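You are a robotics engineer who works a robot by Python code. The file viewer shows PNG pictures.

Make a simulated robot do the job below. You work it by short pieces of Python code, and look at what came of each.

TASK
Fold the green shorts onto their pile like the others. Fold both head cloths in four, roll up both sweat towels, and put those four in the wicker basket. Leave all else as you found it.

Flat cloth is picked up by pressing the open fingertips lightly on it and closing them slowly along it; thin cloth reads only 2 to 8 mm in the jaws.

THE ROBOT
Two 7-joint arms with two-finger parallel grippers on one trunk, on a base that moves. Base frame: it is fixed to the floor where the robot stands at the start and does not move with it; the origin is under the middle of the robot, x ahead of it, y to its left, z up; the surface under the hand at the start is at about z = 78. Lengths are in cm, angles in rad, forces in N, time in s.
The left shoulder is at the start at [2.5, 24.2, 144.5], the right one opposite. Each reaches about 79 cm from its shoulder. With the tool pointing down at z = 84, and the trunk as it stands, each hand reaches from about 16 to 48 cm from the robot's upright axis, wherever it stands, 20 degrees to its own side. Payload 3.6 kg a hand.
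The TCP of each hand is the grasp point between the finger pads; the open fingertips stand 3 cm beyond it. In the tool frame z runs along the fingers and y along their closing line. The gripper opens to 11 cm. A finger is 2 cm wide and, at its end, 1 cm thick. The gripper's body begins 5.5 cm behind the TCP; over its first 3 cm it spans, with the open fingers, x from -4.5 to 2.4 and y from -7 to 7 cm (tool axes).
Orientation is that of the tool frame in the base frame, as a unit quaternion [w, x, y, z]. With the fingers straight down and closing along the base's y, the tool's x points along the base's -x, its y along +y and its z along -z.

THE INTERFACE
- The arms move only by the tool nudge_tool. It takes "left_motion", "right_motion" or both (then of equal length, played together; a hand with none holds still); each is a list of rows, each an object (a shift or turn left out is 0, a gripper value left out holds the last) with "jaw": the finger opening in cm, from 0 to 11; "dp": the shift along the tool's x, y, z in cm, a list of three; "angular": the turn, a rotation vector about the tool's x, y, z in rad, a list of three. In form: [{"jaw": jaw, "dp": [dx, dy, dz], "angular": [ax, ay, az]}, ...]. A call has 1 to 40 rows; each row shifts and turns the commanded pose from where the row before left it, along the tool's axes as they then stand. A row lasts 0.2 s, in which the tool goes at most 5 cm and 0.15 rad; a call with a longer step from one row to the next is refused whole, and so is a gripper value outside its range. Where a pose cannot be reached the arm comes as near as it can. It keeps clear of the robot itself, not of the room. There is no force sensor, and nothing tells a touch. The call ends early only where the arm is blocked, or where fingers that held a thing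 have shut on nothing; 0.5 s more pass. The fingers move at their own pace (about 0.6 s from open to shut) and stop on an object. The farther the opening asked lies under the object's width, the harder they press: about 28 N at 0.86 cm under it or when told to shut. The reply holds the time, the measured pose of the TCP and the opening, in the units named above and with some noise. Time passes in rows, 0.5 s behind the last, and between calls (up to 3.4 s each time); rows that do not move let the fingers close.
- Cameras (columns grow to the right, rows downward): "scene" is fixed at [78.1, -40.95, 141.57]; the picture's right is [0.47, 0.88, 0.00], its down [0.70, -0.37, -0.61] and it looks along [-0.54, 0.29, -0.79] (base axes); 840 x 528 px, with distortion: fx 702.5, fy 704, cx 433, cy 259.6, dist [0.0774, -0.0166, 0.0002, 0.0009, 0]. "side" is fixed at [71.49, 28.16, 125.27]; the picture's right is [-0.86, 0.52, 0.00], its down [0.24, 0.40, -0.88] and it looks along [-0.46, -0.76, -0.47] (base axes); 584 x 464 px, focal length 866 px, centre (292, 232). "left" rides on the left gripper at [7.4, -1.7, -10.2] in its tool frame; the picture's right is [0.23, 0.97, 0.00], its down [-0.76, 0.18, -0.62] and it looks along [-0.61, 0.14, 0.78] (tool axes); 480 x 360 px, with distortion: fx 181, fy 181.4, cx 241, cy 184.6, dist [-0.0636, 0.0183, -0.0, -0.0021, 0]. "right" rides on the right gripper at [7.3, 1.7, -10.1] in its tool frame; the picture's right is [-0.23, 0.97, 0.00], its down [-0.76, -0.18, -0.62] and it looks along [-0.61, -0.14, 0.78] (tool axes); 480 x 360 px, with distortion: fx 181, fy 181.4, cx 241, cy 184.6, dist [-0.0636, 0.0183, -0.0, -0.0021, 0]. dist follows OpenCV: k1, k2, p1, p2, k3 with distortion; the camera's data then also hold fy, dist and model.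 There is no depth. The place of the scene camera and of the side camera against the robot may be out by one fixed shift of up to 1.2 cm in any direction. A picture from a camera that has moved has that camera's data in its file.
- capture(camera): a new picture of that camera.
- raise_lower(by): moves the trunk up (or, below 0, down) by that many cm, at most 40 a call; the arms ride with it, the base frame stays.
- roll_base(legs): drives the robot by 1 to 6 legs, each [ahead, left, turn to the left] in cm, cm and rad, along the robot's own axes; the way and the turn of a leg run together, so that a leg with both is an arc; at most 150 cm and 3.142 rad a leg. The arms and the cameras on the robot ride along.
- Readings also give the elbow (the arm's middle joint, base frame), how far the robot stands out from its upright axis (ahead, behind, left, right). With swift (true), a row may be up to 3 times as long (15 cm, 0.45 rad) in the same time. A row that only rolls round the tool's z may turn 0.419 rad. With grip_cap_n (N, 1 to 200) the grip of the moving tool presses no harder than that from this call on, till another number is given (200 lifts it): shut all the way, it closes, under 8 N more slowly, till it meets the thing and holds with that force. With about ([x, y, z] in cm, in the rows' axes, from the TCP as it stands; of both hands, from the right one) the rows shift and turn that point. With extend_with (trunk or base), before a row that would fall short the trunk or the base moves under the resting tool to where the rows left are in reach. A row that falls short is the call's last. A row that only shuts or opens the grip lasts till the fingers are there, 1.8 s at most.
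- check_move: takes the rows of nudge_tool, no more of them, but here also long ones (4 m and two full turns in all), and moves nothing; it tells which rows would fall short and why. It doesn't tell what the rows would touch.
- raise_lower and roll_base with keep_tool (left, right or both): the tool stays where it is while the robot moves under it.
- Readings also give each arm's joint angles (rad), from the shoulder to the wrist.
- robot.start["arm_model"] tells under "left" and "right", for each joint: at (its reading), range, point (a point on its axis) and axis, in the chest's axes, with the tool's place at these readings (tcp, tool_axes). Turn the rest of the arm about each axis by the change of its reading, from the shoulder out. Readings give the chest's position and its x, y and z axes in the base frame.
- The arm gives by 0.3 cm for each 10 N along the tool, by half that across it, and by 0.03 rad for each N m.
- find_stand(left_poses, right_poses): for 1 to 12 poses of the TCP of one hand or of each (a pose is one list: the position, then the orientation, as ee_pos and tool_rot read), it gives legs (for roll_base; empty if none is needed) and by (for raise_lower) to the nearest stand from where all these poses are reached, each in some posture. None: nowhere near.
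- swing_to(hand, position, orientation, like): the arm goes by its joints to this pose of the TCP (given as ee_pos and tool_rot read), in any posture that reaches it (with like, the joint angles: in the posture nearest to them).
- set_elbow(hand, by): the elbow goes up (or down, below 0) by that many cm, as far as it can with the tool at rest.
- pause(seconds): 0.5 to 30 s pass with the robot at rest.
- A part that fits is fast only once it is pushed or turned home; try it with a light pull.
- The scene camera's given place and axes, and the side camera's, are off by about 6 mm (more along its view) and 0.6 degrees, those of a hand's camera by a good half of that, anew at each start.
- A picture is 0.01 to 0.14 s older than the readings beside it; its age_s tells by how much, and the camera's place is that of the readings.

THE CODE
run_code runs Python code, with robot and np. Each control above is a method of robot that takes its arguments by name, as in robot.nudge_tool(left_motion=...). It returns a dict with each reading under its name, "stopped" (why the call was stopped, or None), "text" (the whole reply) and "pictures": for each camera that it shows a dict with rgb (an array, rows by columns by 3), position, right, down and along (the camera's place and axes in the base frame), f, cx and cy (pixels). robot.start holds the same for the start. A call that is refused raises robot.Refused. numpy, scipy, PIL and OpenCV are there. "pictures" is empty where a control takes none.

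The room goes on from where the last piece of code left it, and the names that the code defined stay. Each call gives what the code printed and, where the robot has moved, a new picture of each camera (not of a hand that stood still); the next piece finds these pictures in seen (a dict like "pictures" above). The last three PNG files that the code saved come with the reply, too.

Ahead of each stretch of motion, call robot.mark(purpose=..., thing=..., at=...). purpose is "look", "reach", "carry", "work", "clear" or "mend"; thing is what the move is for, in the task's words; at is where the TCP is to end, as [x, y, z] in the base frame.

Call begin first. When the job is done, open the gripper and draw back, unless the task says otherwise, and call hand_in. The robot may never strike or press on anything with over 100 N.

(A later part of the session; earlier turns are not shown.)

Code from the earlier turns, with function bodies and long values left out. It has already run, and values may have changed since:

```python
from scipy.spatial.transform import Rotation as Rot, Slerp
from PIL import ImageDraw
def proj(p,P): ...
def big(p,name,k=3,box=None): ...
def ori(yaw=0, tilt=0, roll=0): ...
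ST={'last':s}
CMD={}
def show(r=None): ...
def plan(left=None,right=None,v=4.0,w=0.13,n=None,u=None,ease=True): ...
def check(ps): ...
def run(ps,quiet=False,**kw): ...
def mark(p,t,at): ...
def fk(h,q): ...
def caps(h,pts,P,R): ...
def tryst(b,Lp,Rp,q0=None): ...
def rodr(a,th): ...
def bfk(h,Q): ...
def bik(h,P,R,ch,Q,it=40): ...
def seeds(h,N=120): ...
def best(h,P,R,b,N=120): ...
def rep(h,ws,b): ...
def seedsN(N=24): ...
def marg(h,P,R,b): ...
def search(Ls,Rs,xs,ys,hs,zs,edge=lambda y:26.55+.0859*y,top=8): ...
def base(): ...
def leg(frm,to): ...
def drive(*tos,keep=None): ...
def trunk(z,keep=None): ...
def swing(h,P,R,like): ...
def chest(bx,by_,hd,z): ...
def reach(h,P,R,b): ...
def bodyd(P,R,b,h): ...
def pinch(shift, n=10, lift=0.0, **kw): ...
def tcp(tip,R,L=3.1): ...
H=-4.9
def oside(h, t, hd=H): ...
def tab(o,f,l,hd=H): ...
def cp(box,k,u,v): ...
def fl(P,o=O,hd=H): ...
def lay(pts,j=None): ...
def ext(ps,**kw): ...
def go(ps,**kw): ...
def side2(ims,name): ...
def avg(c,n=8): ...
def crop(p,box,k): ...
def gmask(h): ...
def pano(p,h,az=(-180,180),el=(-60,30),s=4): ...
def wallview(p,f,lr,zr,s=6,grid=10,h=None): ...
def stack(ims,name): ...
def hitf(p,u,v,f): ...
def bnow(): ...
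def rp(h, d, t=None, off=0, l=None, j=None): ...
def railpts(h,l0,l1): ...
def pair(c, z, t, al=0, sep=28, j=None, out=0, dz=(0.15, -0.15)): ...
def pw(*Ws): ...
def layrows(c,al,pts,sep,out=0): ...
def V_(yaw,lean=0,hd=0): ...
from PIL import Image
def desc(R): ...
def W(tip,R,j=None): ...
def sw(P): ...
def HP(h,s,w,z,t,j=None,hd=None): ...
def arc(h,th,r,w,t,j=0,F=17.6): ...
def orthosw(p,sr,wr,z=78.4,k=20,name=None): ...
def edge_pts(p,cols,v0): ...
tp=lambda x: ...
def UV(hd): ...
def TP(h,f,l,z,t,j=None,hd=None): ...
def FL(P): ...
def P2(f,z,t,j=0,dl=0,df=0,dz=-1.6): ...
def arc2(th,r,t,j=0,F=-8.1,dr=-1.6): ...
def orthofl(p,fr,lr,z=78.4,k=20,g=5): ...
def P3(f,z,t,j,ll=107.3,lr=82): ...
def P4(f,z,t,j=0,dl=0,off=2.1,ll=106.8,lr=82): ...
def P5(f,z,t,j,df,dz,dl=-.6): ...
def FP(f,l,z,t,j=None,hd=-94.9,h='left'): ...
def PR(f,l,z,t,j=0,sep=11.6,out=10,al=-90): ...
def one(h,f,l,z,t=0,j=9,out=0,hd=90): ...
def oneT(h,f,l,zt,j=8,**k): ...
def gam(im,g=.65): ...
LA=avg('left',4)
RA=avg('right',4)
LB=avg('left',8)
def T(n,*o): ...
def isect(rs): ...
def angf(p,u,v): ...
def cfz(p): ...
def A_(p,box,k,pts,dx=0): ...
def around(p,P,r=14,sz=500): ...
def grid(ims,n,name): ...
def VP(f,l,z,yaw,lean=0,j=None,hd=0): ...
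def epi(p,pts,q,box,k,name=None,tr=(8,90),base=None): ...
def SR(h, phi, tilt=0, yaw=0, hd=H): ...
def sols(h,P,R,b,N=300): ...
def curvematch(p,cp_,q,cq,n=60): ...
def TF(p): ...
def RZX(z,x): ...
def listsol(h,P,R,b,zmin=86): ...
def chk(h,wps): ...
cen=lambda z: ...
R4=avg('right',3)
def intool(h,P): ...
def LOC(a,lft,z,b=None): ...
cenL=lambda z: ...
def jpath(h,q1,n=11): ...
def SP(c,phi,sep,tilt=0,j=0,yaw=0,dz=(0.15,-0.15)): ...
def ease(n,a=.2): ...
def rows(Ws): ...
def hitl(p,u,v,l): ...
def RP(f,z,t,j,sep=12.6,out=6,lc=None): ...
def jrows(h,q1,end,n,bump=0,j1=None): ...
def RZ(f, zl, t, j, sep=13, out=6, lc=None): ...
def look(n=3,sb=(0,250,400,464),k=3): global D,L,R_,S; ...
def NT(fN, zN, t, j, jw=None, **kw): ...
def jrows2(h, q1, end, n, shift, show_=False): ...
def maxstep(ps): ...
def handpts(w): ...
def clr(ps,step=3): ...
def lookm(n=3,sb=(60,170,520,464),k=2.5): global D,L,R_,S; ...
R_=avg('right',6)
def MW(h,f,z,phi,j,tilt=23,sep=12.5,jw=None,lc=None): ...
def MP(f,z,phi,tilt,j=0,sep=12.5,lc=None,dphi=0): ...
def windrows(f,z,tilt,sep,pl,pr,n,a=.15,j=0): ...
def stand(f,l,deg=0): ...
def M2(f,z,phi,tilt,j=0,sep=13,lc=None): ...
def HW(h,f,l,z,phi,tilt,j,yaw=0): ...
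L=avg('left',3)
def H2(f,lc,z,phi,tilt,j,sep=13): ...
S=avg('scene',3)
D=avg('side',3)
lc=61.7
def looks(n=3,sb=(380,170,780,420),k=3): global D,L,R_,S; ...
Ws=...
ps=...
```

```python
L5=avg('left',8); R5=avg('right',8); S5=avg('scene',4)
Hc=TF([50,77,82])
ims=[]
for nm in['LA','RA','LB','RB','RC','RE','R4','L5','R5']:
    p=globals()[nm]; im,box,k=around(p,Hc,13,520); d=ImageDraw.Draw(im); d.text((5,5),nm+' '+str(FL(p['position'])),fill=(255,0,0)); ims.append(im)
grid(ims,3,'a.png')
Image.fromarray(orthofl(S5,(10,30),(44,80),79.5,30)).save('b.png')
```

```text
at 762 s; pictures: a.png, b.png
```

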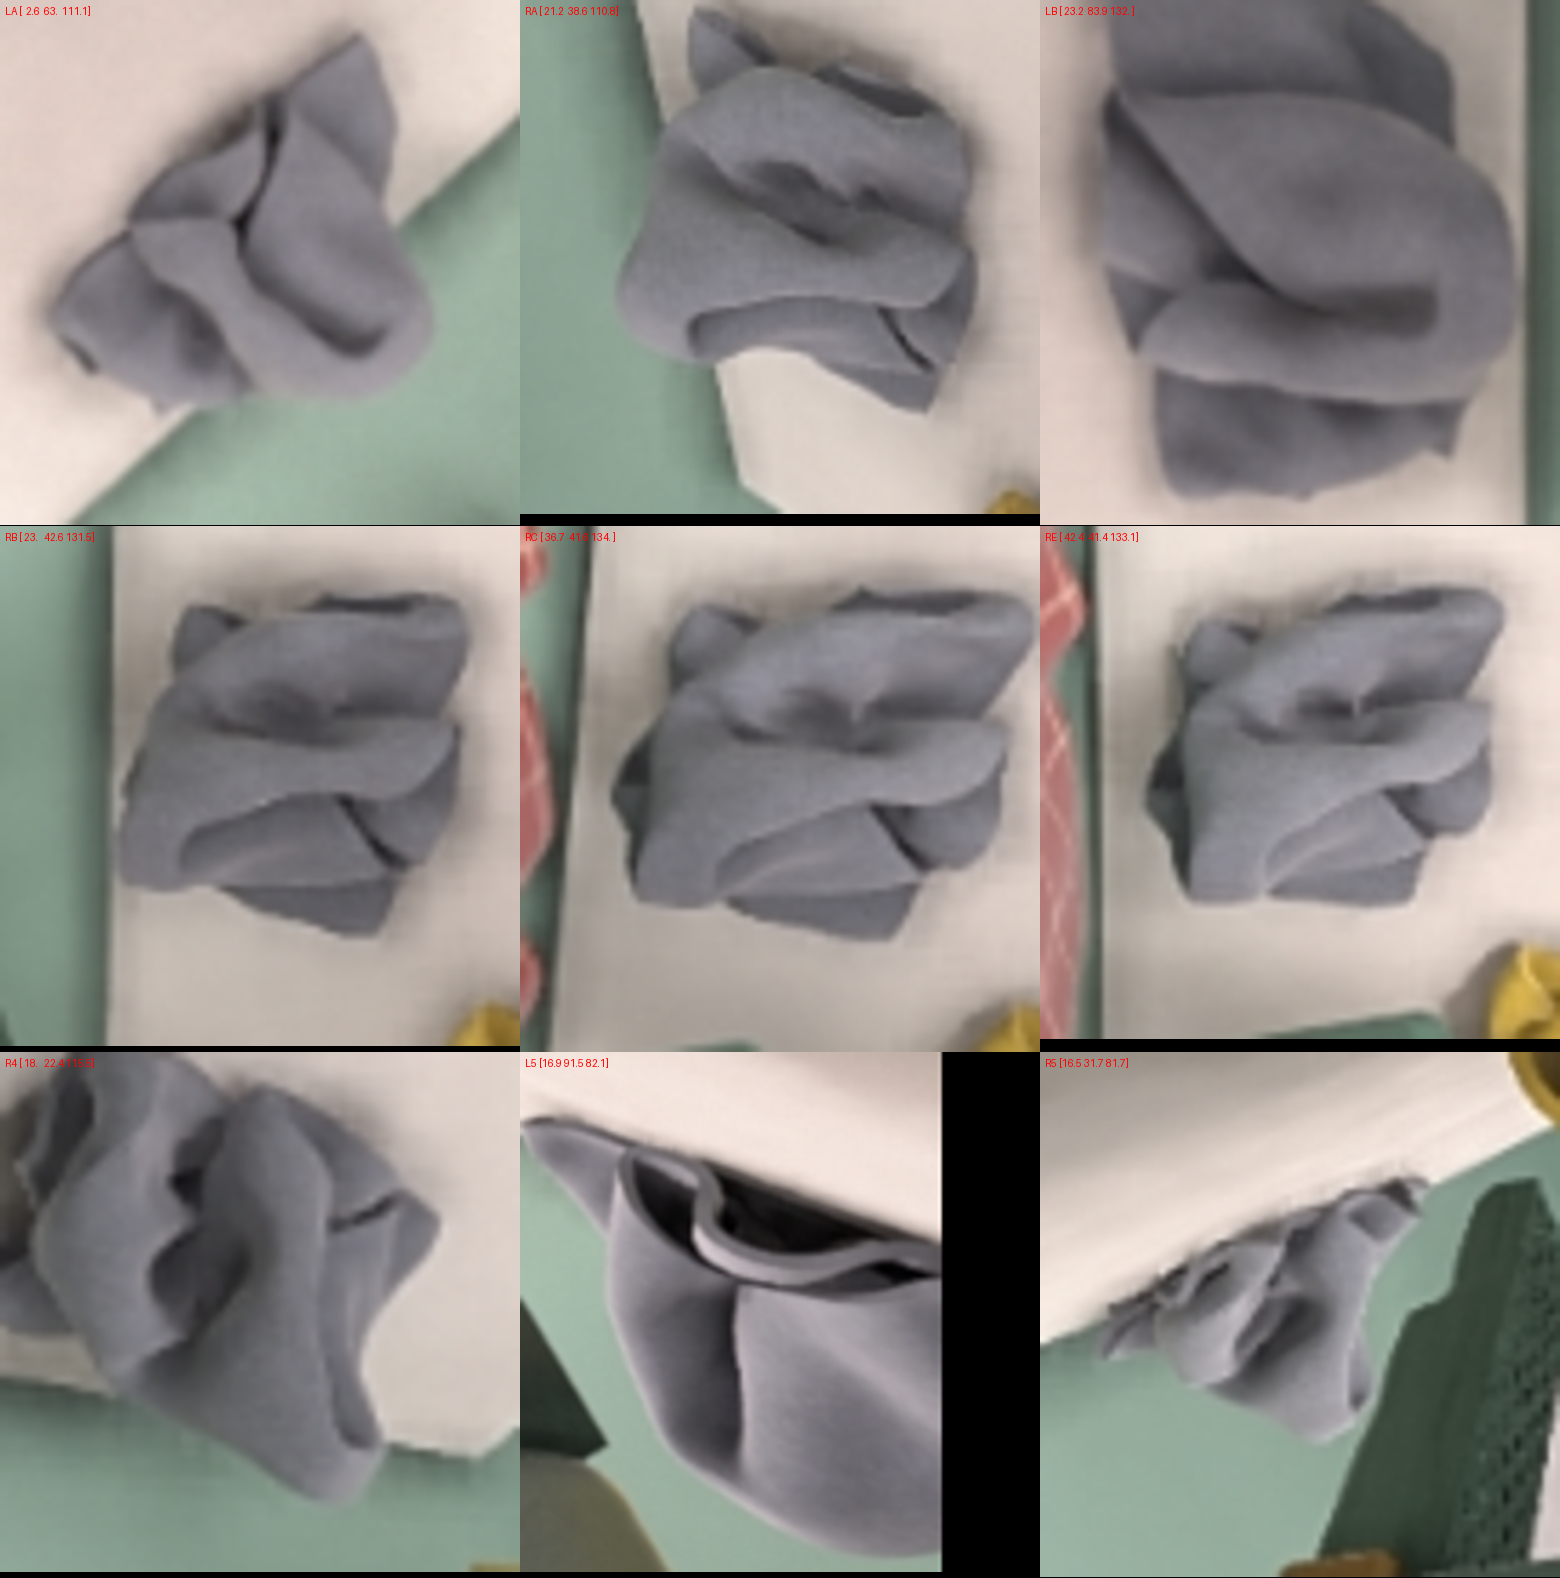

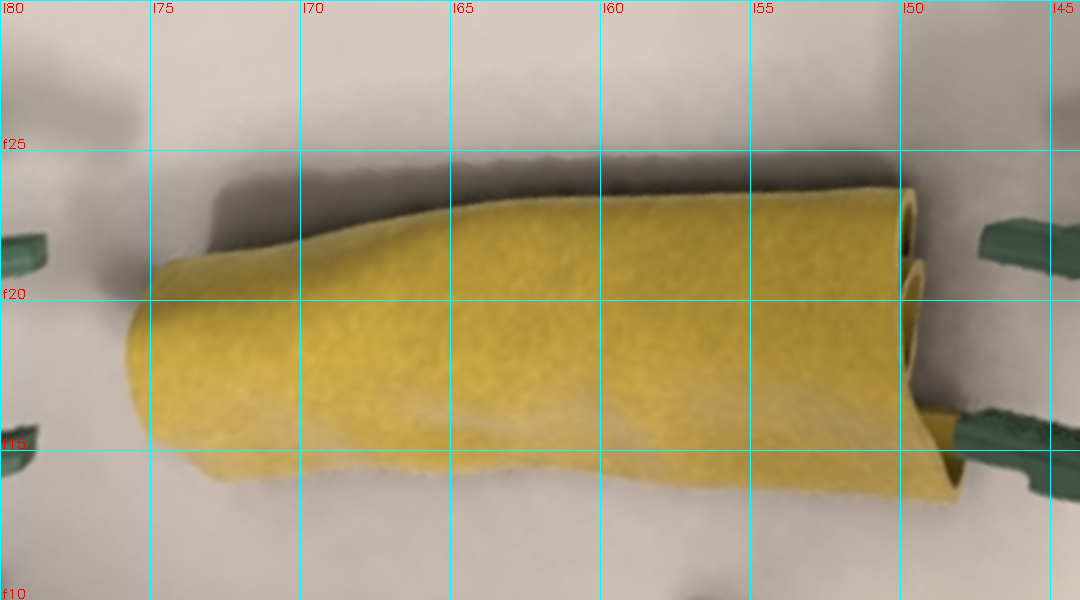

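```python
names=['LA','RA','LB','RB','RC','RE','R4','L5','R5']
def gp(nm,x,y):
    i=names.index(nm); p=globals()[nm]; im,box,k=around(p,Hc,13,520); return (p,box[0]+(x-(i%3)*520)/k,box[1]+(y-(i//3)*526)/k)
T('nose',gp('LA',133,228),gp('LB',1143,345),gp('RB',457,728),gp('RC',1003,728),gp('RA',968,252),gp('R4',262,1090))
T('peak',gp('LA',420,330),gp('LB',1490,340),gp('RB',135,865),gp('RC',660,890),gp('RA',630,310),gp('R4',345,1485))
T('cornerL',gp('LA',357,35),gp('RB',368,937),gp('RC',893,940),gp('RA',928,410),gp('R4',440,1220))
T('nose2',gp('RB',462,612),gp('RC',1028,605),gp('RE',1500,600),gp('LB',1165,490),gp('LA',50,318))
ims=[Image.fromarray(orthofl(globals()[n],(36,62),(62,92),z,22)) for n,z in(('LB',79),('LB',84),('RE',79),('RE',84))]
grid(ims,2,'a.png')
big(L5,'b.png',6,(350,165,480,325))
```

```text
nose [43.3 73.2 79.1] [0.74 1.3  0.29 0.05 0.83 0.85]
peak [52.1 77.9 89.2] [1.61 1.97 0.31 0.56 0.94 0.69]
cornerL [44.8 85.3 79.1] [0.59 0.44 0.15 0.7  0.35]
nose2 [43.7 67.8 79.9] [0.33 0.22 0.26 0.52 0.25]
at 762 s; pictures: a.png, b.png
```

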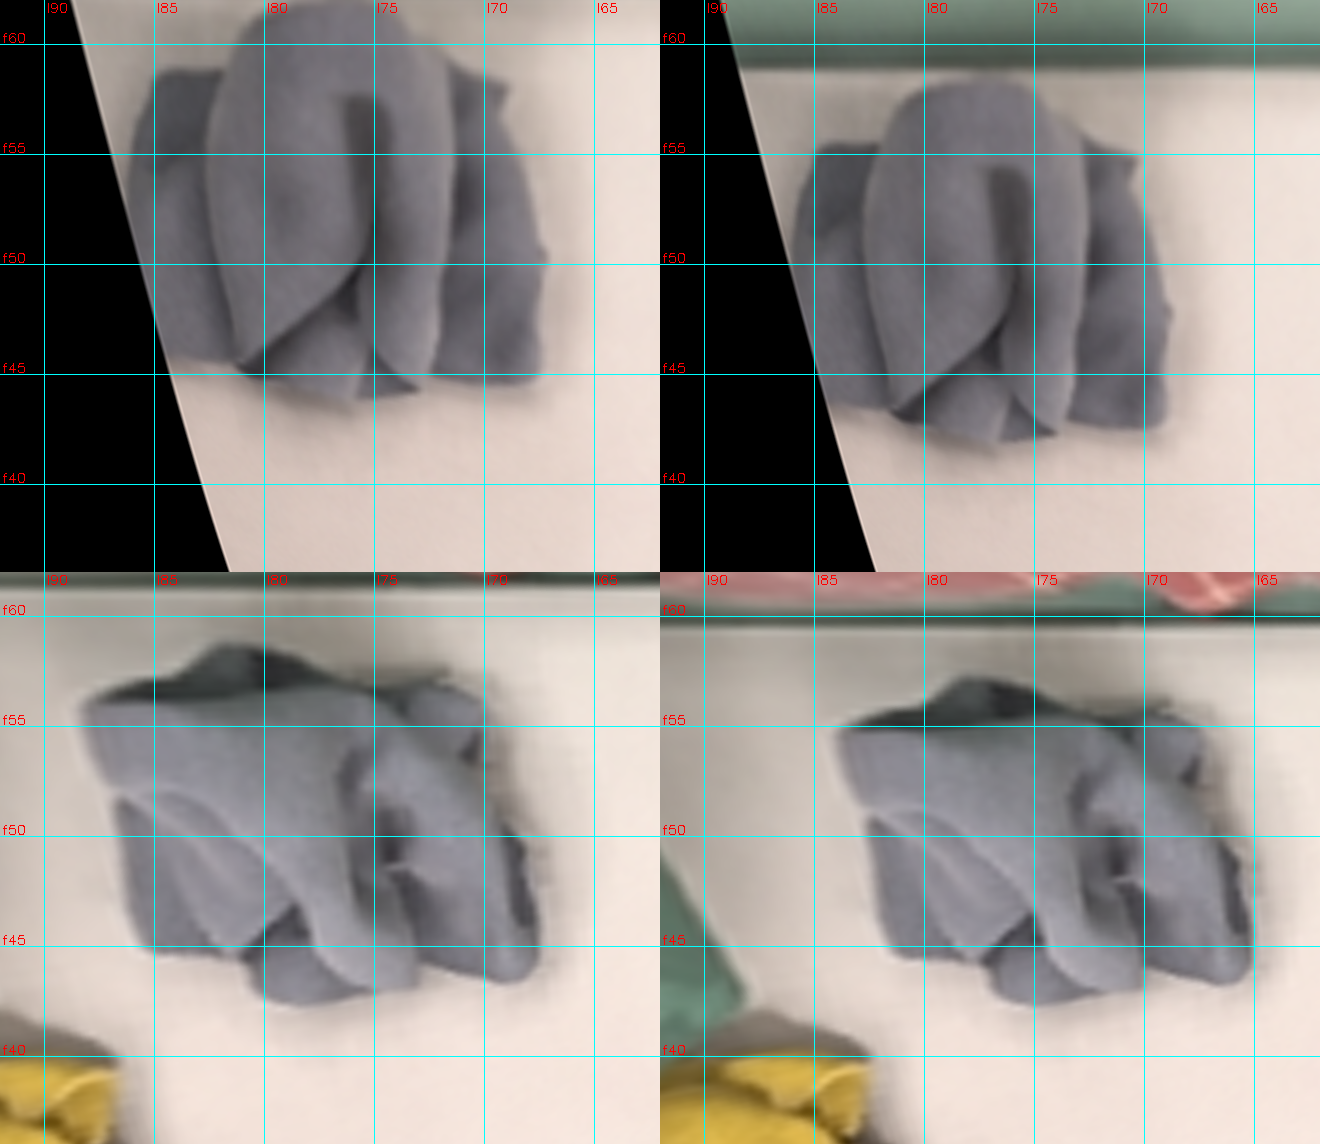

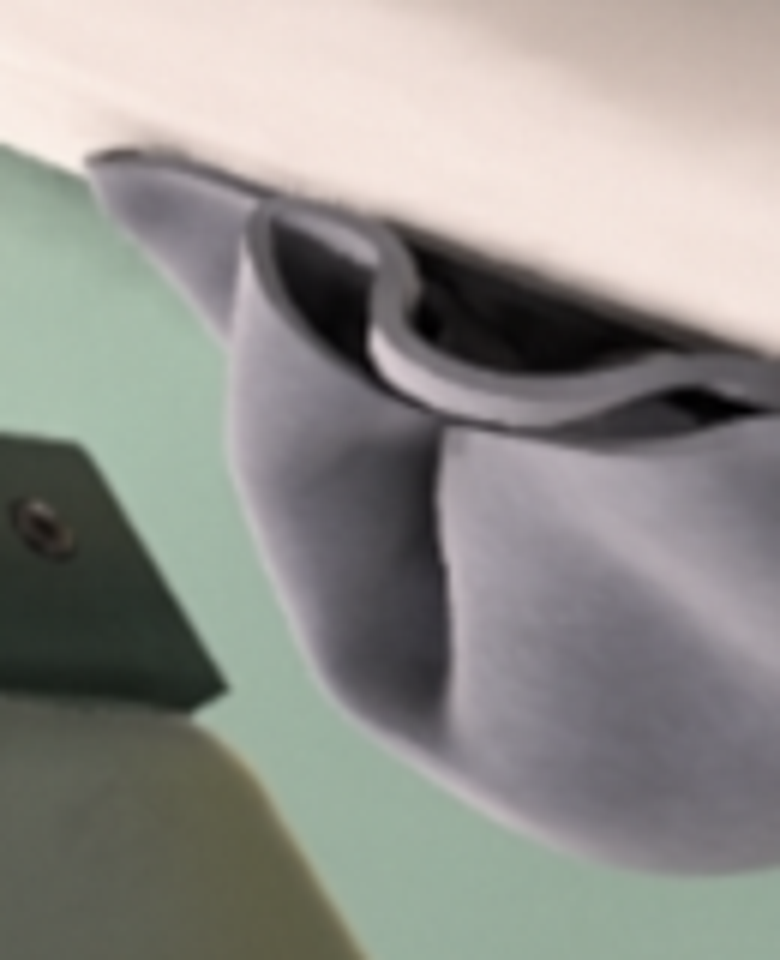

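```python
show()
def FW(f,l,z,yaw,lean,j,roll=0):
    # fingers point forward-down, closing sideways; roll 0: camera below, 180: camera on top
    return W(TF([f,l,z]),ori(H+yaw,lean)*Rot.from_euler('z',roll,degrees=True),j)
for deg in(-22,):
    st=stand(-22.5,62.2,deg); b=(st[0],st[1],st[2],131)
    for roll in(0,180):
        for lean in(45,58):
            w=FW(47.5,74.7,81.5,-5,lean,5,roll); print(deg,roll,lean,'reach',round(reach('left',w[0],w[1],b),1)); listsol('left',w[0],w[1],b)
```

```text
t 762.1 stopped None base [8.16, -8.05, -0.093] chest [10.49, -8.38, 130.98] trunk [-42.3, 34.0] out [50.0, 32.0, 47.0, 47.0]
  left [52.85  4.99 84.42] err [-0.05 -0.06  0.01] 0.004 jaw 4.59 q [0.906, 0.641, -1.695, 0.962, -0.546, 1.131, 0.846] el [35.69, 30.1, 112.89]
  right [ 49.94 -30.02  84.05] err [ 0.05 -0.03 -0.06] 0.004 jaw 4.52 q [0.913, 0.632, -1.723, 0.904, -0.525, 1.19, 0.794] el [28.8, -50.41, 112.8]
-22 0 45 reach 53.6
    -1 [ 0.41  0.09  0.19  1.15  0.13 -0.82  0.36] el [  3.9  81.1 102.4]
    -1 [ 0.46 -0.07  0.45  1.15  0.08 -0.8   0.08] el [  3.6  76.8 102.9]
    -1 [ 0.57 -0.23  0.8   1.15  0.02 -0.76 -0.28] el [  4.3  72.  104.8]
    -1 [ 0.55  0.57 -0.72  1.15  0.31 -0.82  1.21] el [  9.8  91.6 107.5]
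    -1 [ 1.38 -0.17  2.48  1.15  0.06 -0.56 -2.07] el [ 16.7  68.5 120.6]
    1 [ 0.51 -0.15  0.62  1.15  2.78  0.78  2.64] el [  3.8  74.3 103.6]
    1 [ 0.53 -0.18  0.69  1.15  2.77  0.77  2.58] el [  3.9  73.4 104. ]
    1 [ 0.56 -0.22  0.77  1.15  2.77  0.76  2.5 ] el [  4.2  72.3 104.6]
    1 [ 0.61 -0.26  0.89  1.15  2.76  0.75  2.39] el [  4.7  70.9 105.4]
    1 [ 0.64 -0.28  0.95  1.15  2.76  0.74  2.33] el [  5.   70.3 105.9]
-22 0 58 reach 53.9
    -1 [ 0.33  0.05  0.21  1.13 -0.08 -0.44  0.32] el [  1.5  81.  101.5]
    -1 [ 0.32  0.21 -0.05  1.13 -0.2  -0.49  0.76] el [  2.6  84.9 101.9]
    -1 [ 0.46 -0.21  0.72  1.13  0.26 -0.43 -0.56] el [  1.7  73.5 103. ]
    -1 [ 0.41  0.48 -0.58  1.13 -0.25 -0.63  1.44] el [  6.5  90.7 104.9]
    -1 [ 0.8   0.69 -1.45  1.13 -0.12 -0.81  2.16] el [ 13.6  92.6 111.7]
    1 [ 0.32  0.12  0.1   1.13  2.77  0.46 -2.85] el [  1.8  82.8 101.5]
    1 [ 0.46  0.54 -0.72  1.13  2.56  0.66 -1.91] el [  7.8  91.6 106. ]
    1 [ 0.63  0.65 -1.12  1.12  2.57  0.75 -1.62] el [ 11.1  92.8 109.1]
    1 [ 0.79  0.69 -1.44  1.12  2.6   0.81 -1.42] el [ 13.5  92.7 111.6]
    1 [ 1.18  0.61 -2.21  1.12  2.73  0.91 -0.96] el [ 18.3  88.9 117.1]
-22 180 45 reach 53.6
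    -1 [ 0.4   0.1   0.17  1.15  0.14 -0.82 -2.77] el [  4.   81.3 102.5]
    -1 [ 0.52 -0.17  0.66  1.15  0.04 -0.78  3.  ] el [  3.9  73.7 103.9]
    -1 [ 0.59 -0.25  0.84  1.15  0.01 -0.75  2.82] el [  4.5  71.4 105.1]
    -1 [ 0.6   0.61 -0.85  1.15  0.32 -0.81 -1.84] el [ 10.8  92.2 108.6]
    -1 [ 1.35  0.58 -2.38  1.15  0.38 -0.66 -0.72] el [ 20.1  87.7 120.9]
    1 [ 0.54 -0.2   0.72  1.15  2.77  0.77 -0.59] el [  4.   73.  104.2]
    1 [ 0.56 -0.21  0.75  1.15  2.77  0.77 -0.63] el [  4.1  72.6 104.5]
    1 [ 0.58 -0.24  0.82  1.15  2.76  0.76 -0.69] el [  4.4  71.7 104.9]
    1 [ 0.63 -0.27  0.92  1.15  2.76  0.74 -0.78] el [  4.8  70.6 105.7]
    1 [ 0.66 -0.3   0.99  1.15  2.75  0.74 -0.85] el [  5.2  69.8 106.3]
-22 180 58 reach 53.9
    -1 [ 0.33  0.06  0.19  1.13 -0.09 -0.44 -2.78] el [  1.5  81.3 101.5]
    -1 [ 0.32  0.21 -0.06  1.13 -0.2  -0.49 -2.37] el [  2.6  85.1 101.9]
    -1 [ 0.38  0.44 -0.48  1.13 -0.26 -0.6  -1.81] el [  5.7  89.9 104.2]
    -1 [ 0.66  0.66 -1.19  1.13 -0.17 -0.76 -1.17] el [ 11.6  92.9 109.6]
    -1 [ 1.26  0.54 -2.41  1.12  0.13 -0.93 -0.33] el [ 19.3  87.  118.4]
    1 [0.32 0.11 0.11 1.13 2.78 0.45 0.27] el [  1.8  82.6 101.5]
    1 [ 0.34  0.36 -0.32  1.13  2.6   0.56  0.85] el [  4.4  88.3 103.1]
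    1 [ 0.43  0.5  -0.62  1.13  2.56  0.64  1.16] el [  7.   91.  105.2]
    1 [ 0.54  0.6  -0.92  1.13  2.56  0.71  1.39] el [  9.5  92.4 107.5]
    1 [ 1.11  0.64 -2.07  1.12  2.7   0.9   2.1 ] el [ 17.6  90.  116.1]
at 762 s; pictures: none, as the robot has not moved
```

```python
def rotW(w,b0,b1):
    # the pose w (wanted at stand b1), as it must be while the base is still at b0
    R=Rot.from_euler('z',b0[2]-b1[2],degrees=True); return (R.apply(w[0]-np.r_[b1[:2],0])+np.r_[b0[:2],0],R*w[1],w[2])
st=stand(-22.5,62.2,-17); b0=bnow()
pre=FW(39.5,75.6,88,-6,55,5); e=rotW(pre,b0,st); print(FL(tp(e)))
Q,pts=sols('left',e[0],e[1],b0,500); q0=np.array(ST['last']['left_joint angles']); j=np.argmin(np.abs(Q-q0).sum(1)); print(np.round(Q[j],2))
pl=jrows2('left',Q[j],e,18,(0,2,7),True)
pr=plan(right=[HW('right',20,45,86.5,195,22,4.6),HW('right',19,41,97,185,10,4.6)],n=18)['right']
ps={'left':pl,'right':pr}; print(maxstep(ps)); clr(ps,2); c=check(ps)
```

```text
[32.6 92.9 88. ]
[ 0.91  0.86 -1.58  1.66  0.16 -1.13  2.1 ]
left [20.7 76.6 83.5] [ 0.91  0.66 -1.69  0.99 -0.54  1.1   0.86]
left [24.4 78.  86.2] [ 0.95  0.79 -1.66  1.23 -0.42  0.74  1.06]
left [28.8 80.6 88.5] [ 0.97  0.89 -1.62  1.44 -0.29  0.3   1.31]
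left [32.  84.1 89.3] [ 0.96  0.93 -1.6   1.56 -0.15 -0.14  1.55]
left [33.4 88.1 88.8] [ 0.95  0.92 -1.59  1.63 -0.01 -0.59  1.8 ]
left [32.9 92.  88.1] [ 0.92  0.88 -1.58  1.66  0.13 -1.02  2.04]
{'left': (np.float64(1.77), np.float64(0.116)), 'right': (np.float64(0.96), np.float64(0.024))}
0 left tine 81.8 body 83.2 cam 80.3 l 75.8..94.1 | right tine 81.4 body 82.7 cam 79.7 l 29.3..47.6
2 left tine 83.6 body 85.5 cam 82.6 l 76.1..94.4 | right tine 82.6 body 83.9 cam 80.8 l 28.5..46.8
4 left tine 85.7 body 88.0 cam 85.3 l 76.9..94.9 | right tine 84.3 body 85.4 cam 82.2 l 27.5..45.9
6 left tine 87.2 body 89.9 cam 87.2 l 78.2..95.9 | right tine 86.1 body 87.0 cam 83.5 l 26.6..45.0
8 left tine 87.9 body 90.9 cam 88.5 l 80.0..96.6 | right tine 88.0 body 88.7 cam 84.8 l 25.8..44.1
10 left tine 88.1 body 91.3 cam 89.0 l 81.9..96.8 | right tine 89.9 body 90.4 cam 86.1 l 25.1..43.3
12 left tine 87.7 body 91.3 cam 89.0 l 82.9..96.9 | right tine 91.9 body 92.1 cam 87.4 l 24.4..42.5
14 left tine 87.3 body 91.1 cam 88.6 l 83.8..98.1 | right tine 93.8 body 93.8 cam 88.8 l 23.8..41.8
16 left tine 87.2 body 91.0 cam 88.3 l 84.4..98.9 | right tine 95.4 body 95.2 cam 89.9 l 23.3..41.3
17 left tine 87.2 body 91.0 cam 88.3 l 84.5..99.0 | right tine 95.6 body 95.4 cam 90.1 l 23.3..41.2
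every row is in reach
at 762 s; pictures: scene, side
```

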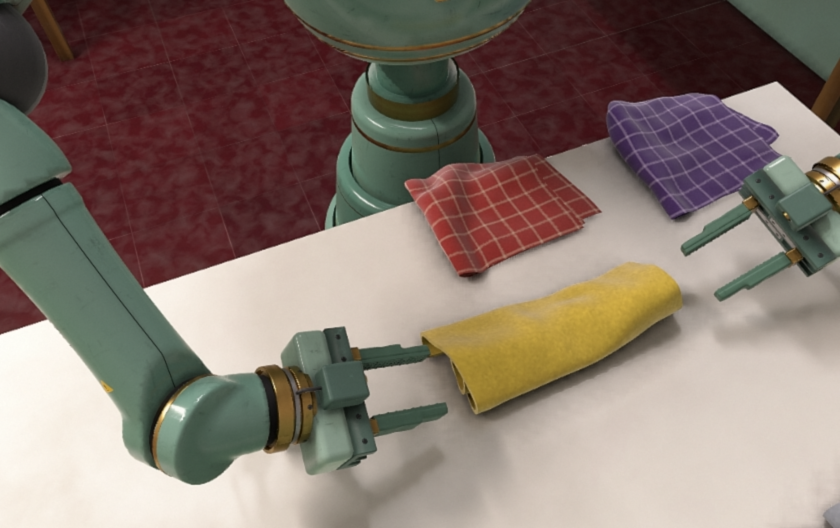

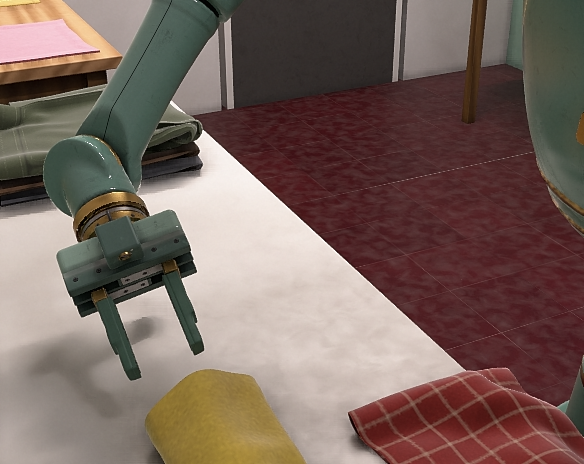

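```python
mark('reach','grey sweat towel',FW(47,74.7,81.5,-6,52,5)[0])
run(ps); drive(st)
L6=avg('left',6); R6=avg('right',4); print(FL(tp(CMD['left'])),FL(L6['position']))
big(L6,'a.png',3); big(R6,'b.png',2)
```

```text
t 766.2 stopped None base [8.16, -8.05, -0.093] chest [10.48, -8.38, 130.95] trunk [-42.3, 34.0] out [56.0, 32.0, 53.0, 55.0]
  left [63.67 17.35 89.85] err [ 0.03 -0.01  0.07] 0.004 jaw 4.89 q [0.738, 0.845, -1.34, 1.648, 0.141, -1.091, 1.932] el [31.19, 35.6, 113.51]
  right [ 47.99 -36.11  97.39] err [ 0.02 -0.1   0.  ] 0.005 jaw 4.52 q [1.011, 0.977, -1.655, 1.265, -0.49, 1.386, 0.613] el [24.2, -58.08, 119.1]
t 767.6 stopped None base [8.89, -8.27, -0.376] chest [10.97, -9.14, 130.94] trunk [-42.3, 34.0] out [56.0, 31.0, 53.0, 55.0]
  left [69.28  0.29 89.87] err [0. 0. 0.] 0.0 jaw 4.89 q [0.738, 0.843, -1.34, 1.648, 0.141, -1.091, 1.93] el [43.31, 26.98, 113.4]
  right [ 39.01 -46.42  97.36] err [0. 0. 0.] 0.0 jaw 4.52 q [1.011, 0.976, -1.655, 1.265, -0.49, 1.386, 0.613] el [9.9, -60.8, 119.11]
[39.7 75.7 88.1] [24.2 75.7 89.3]
at 768 s; pictures: scene, right, left, side, a.png, b.png
```

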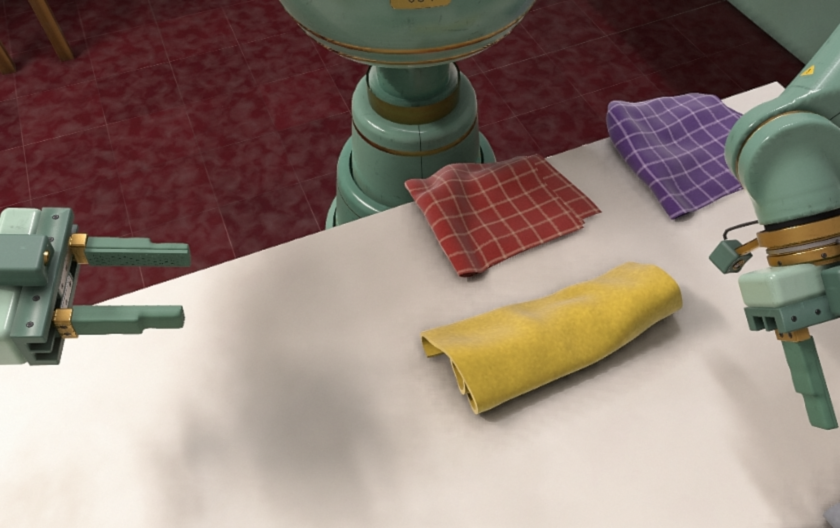

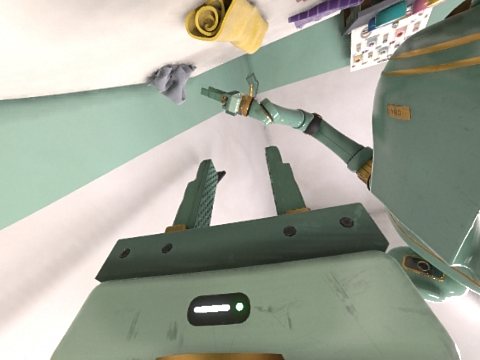

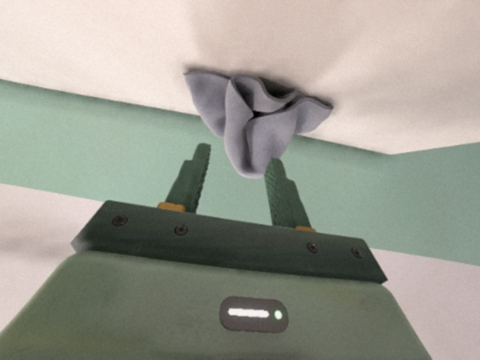

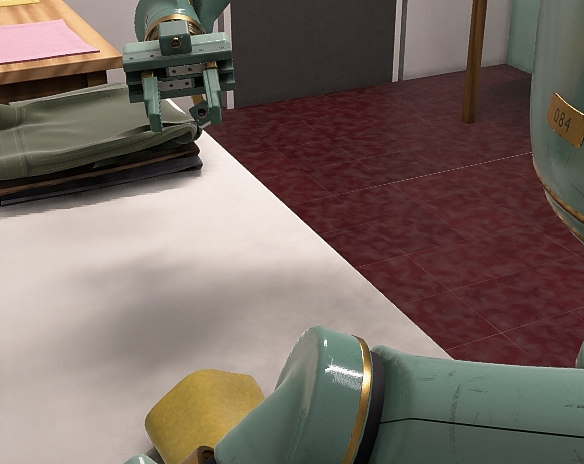

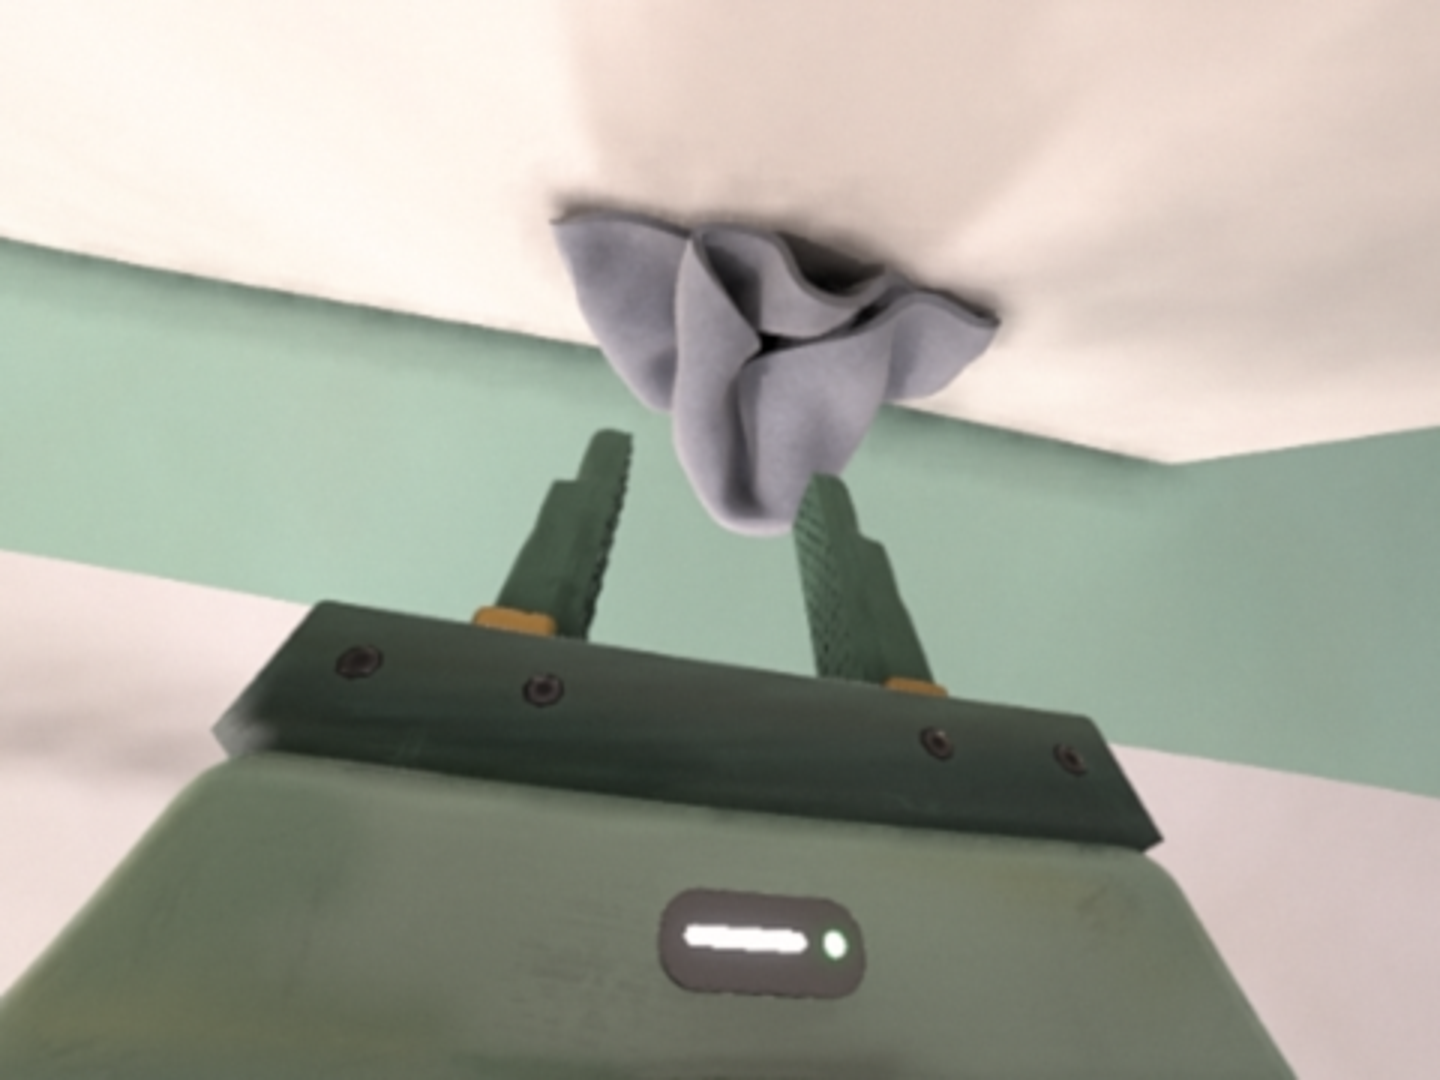

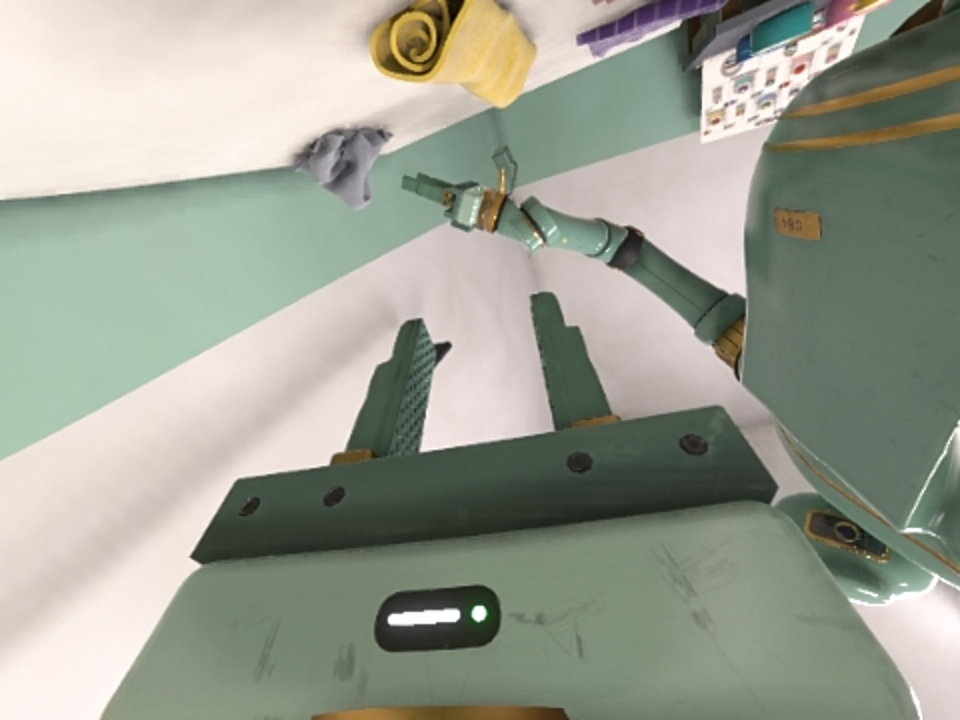

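```python
L6=avg('left',10)
im=crop(L6,(175,55,345,190),8).rotate(180); im=Image.fromarray(np.clip((np.asarray(im)/255.)**.75*255,0,255).astype(np.uint8)); im.save('a.png')
T('nose',(L6,232.5,78),(L5,350+258/6,165+205/6))
T('nose2',(L6,184.5,73.5),(L5,350+88/6,165+160/6))
T('valley',(L6,253,114.5),(L5,350+442/6,165+428/6))
T('hump',(L6,280,100),(L5,350+500/6,165+385/6))
for uv in((236,100),(240,120),(238,140),(226,110),(226,140),(246,140)): print(uv,[hitf(L6,*uv,f) for f in(45,47,49)])
```

```text
nose [43.5 73.4 79.2] [0.1 0.1]
nose2 [44.  68.2 79.5] [0.01 0.01]
valley [47.4 76.5 81.6] [0.3 0.3]
hump [43.5 78.8 80.6] [0.09 0.09]
(236, 100) [array([45.  , 74.1 , 80.89]), array([47.  , 73.95, 80.08]), array([49.  , 73.79, 79.27])]
(240, 120) [array([45.  , 74.96, 83.04]), array([47.  , 74.9 , 82.43]), array([49.  , 74.83, 81.82])]
(238, 140) [array([45.  , 75.16, 85.31]), array([47.  , 75.11, 84.92]), array([49.  , 75.07, 84.54])]
(226, 110) [array([45.  , 73.19, 82.24]), array([47.  , 72.96, 81.55]), array([49.  , 72.72, 80.87])]
(226, 140) [array([45.  , 73.82, 85.57]), array([47.  , 73.65, 85.21]), array([49.  , 73.47, 84.85])]
(246, 140) [array([45.  , 76.06, 85.13]), array([47.  , 76.1 , 84.73]), array([49.  , 76.14, 84.32])]
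at 768 s; pictures: a.png
```

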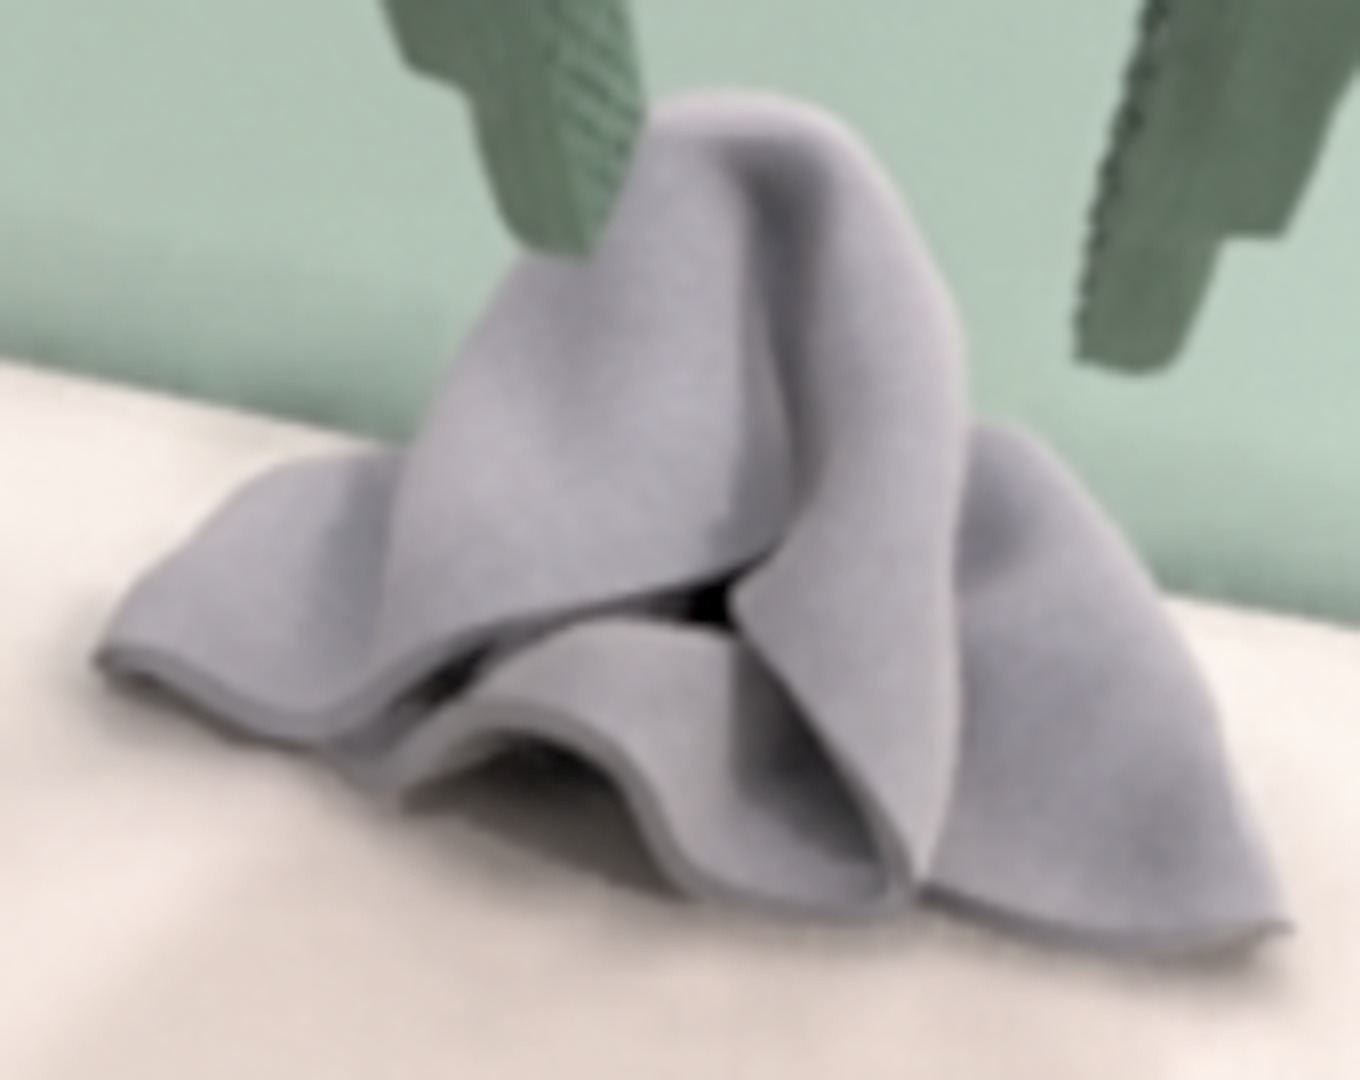

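```python
R6=avg('right',12)
def gm(im,g=.75): return Image.fromarray(np.clip((np.asarray(im)/255.)**g*255,0,255).astype(np.uint8))
ims=[]
for p,rot in((R6,180),(R5,180),(R4,180),(RA,90),(LA,200),(LB,90)):
    im,box,k=around(p,TF([49,74,80]),11,600); d=ImageDraw.Draw(im)
    for P in([44,68.2,79.5],[44.8,85.3,79.1]):
        u,v=proj(p,np.array([TF(P)]))[0]; x,y=(u+.5-box[0])*k,(v+.5-box[1])*k; d.ellipse((x-4,y-4,x+4,y+4),outline=(255,0,0))
    ims.append(gm(im.rotate(rot,Image.BICUBIC)))
grid(ims,3,'a.png')
```

```text
at 768 s; pictures: a.png
```

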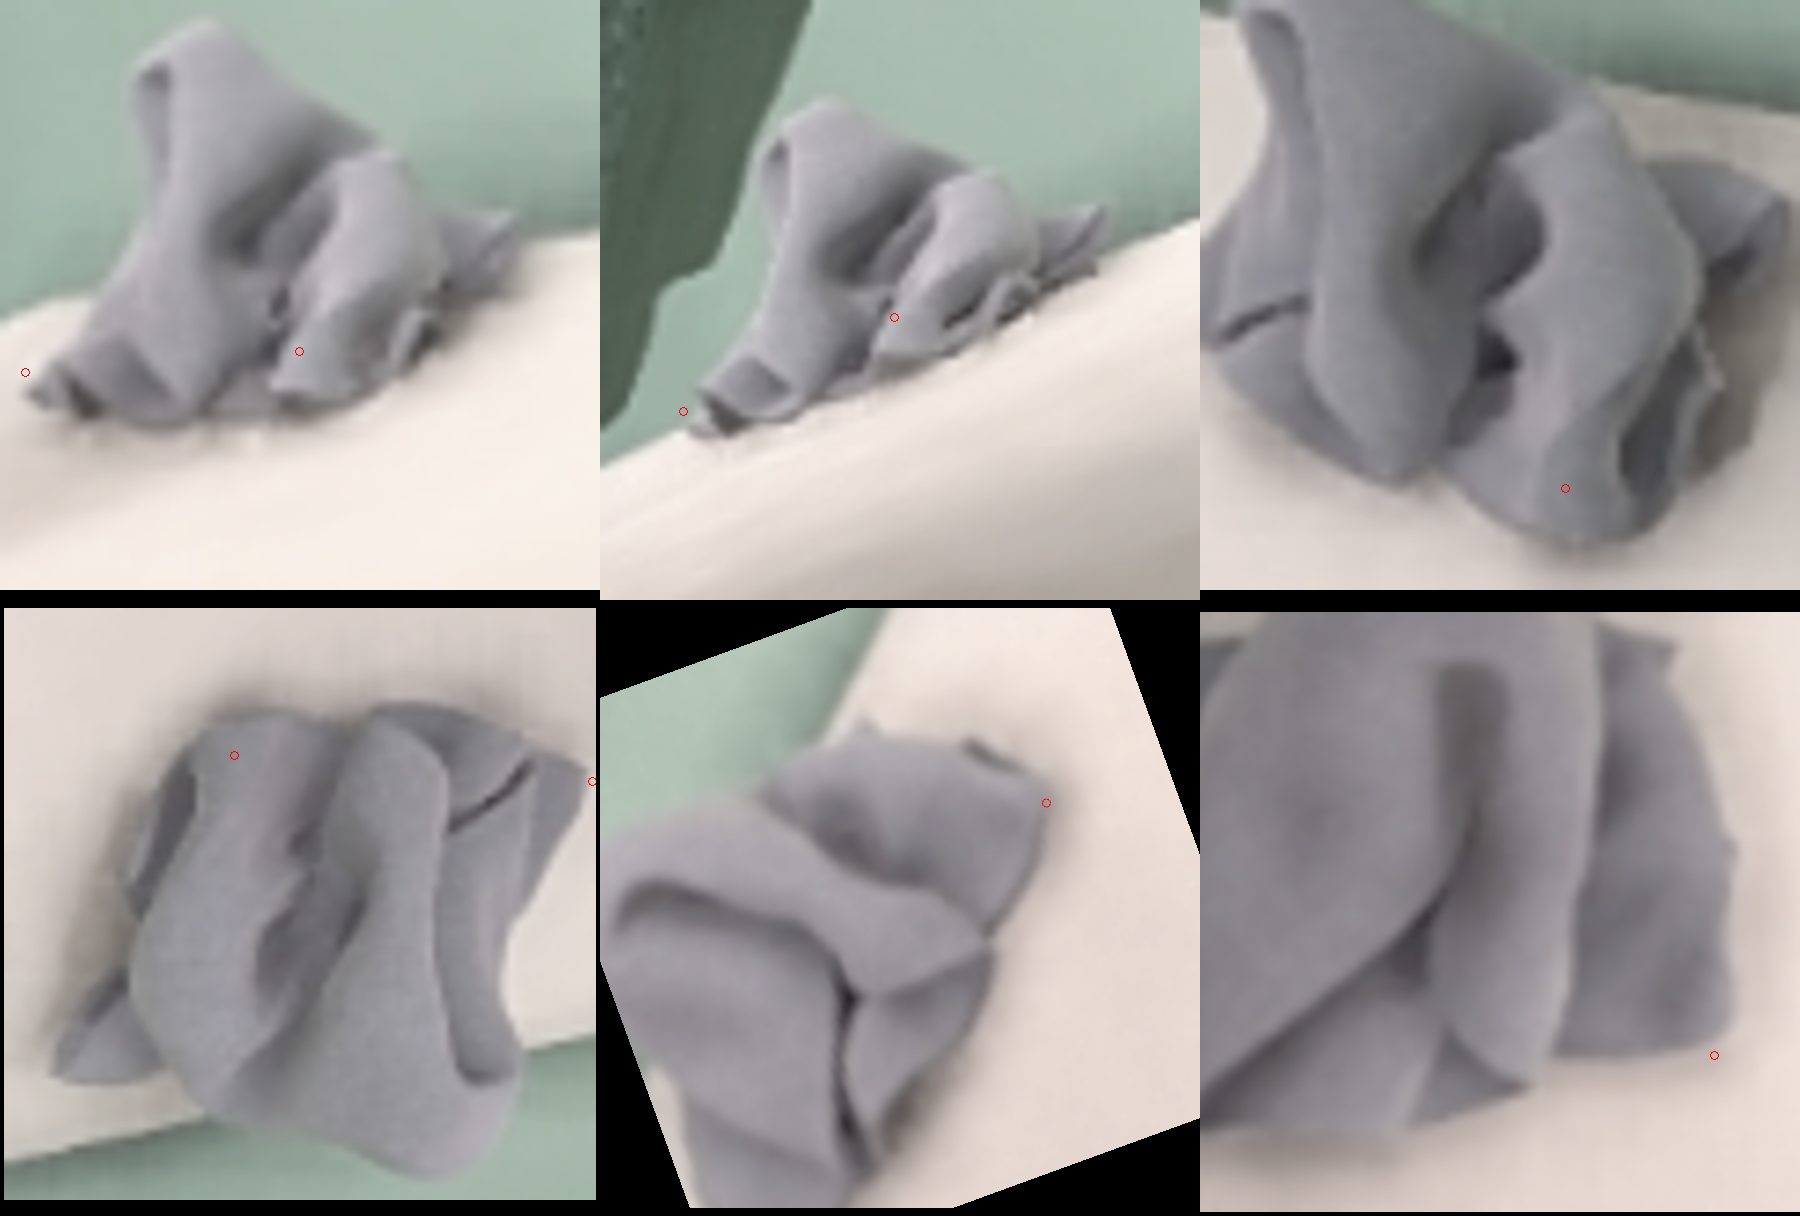

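```python
tg=FW(47.3,84.7,79.15,0,50,3.9); chk('left',[FW(43.3,84.6,83.5,0,51,3.9),tg])
ps=plan(left=[FW(41,81,86,-2,53,4.3),FW(43.6,84.6,83.2,0,51,3.9)],v=2.5)
mark('reach','grey sweat towel',tg[0]); go(ps)
L7=avg('left',8); im=gm(crop(L7,(150,50,330,200),7).rotate(180)); im.save('a.png')
```

```text
every row is in reach
every row is in reach
t 770.1 stopped None base [8.89, -8.27, -0.374] chest [10.94, -9.18, 130.96] trunk [-42.3, 34.0] out [58.0, 31.0, 53.0, 55.0]
  left [74.09  8.55 85.13] err [ 0.02 -0.02 -0.02] 0.008 jaw 3.8 q [0.754, 0.855, -1.363, 1.34, 0.143, -0.815, 1.89] el [43.5, 27.19, 113.8]
  right [ 39.02 -46.42  97.36] err [0.01 0.   0.  ] 0.003 jaw 4.52 q [1.011, 0.976, -1.655, 1.264, -0.49, 1.386, 0.611] el [9.9, -60.8, 119.11]
at 770 s; pictures: scene, left, side, a.png
```

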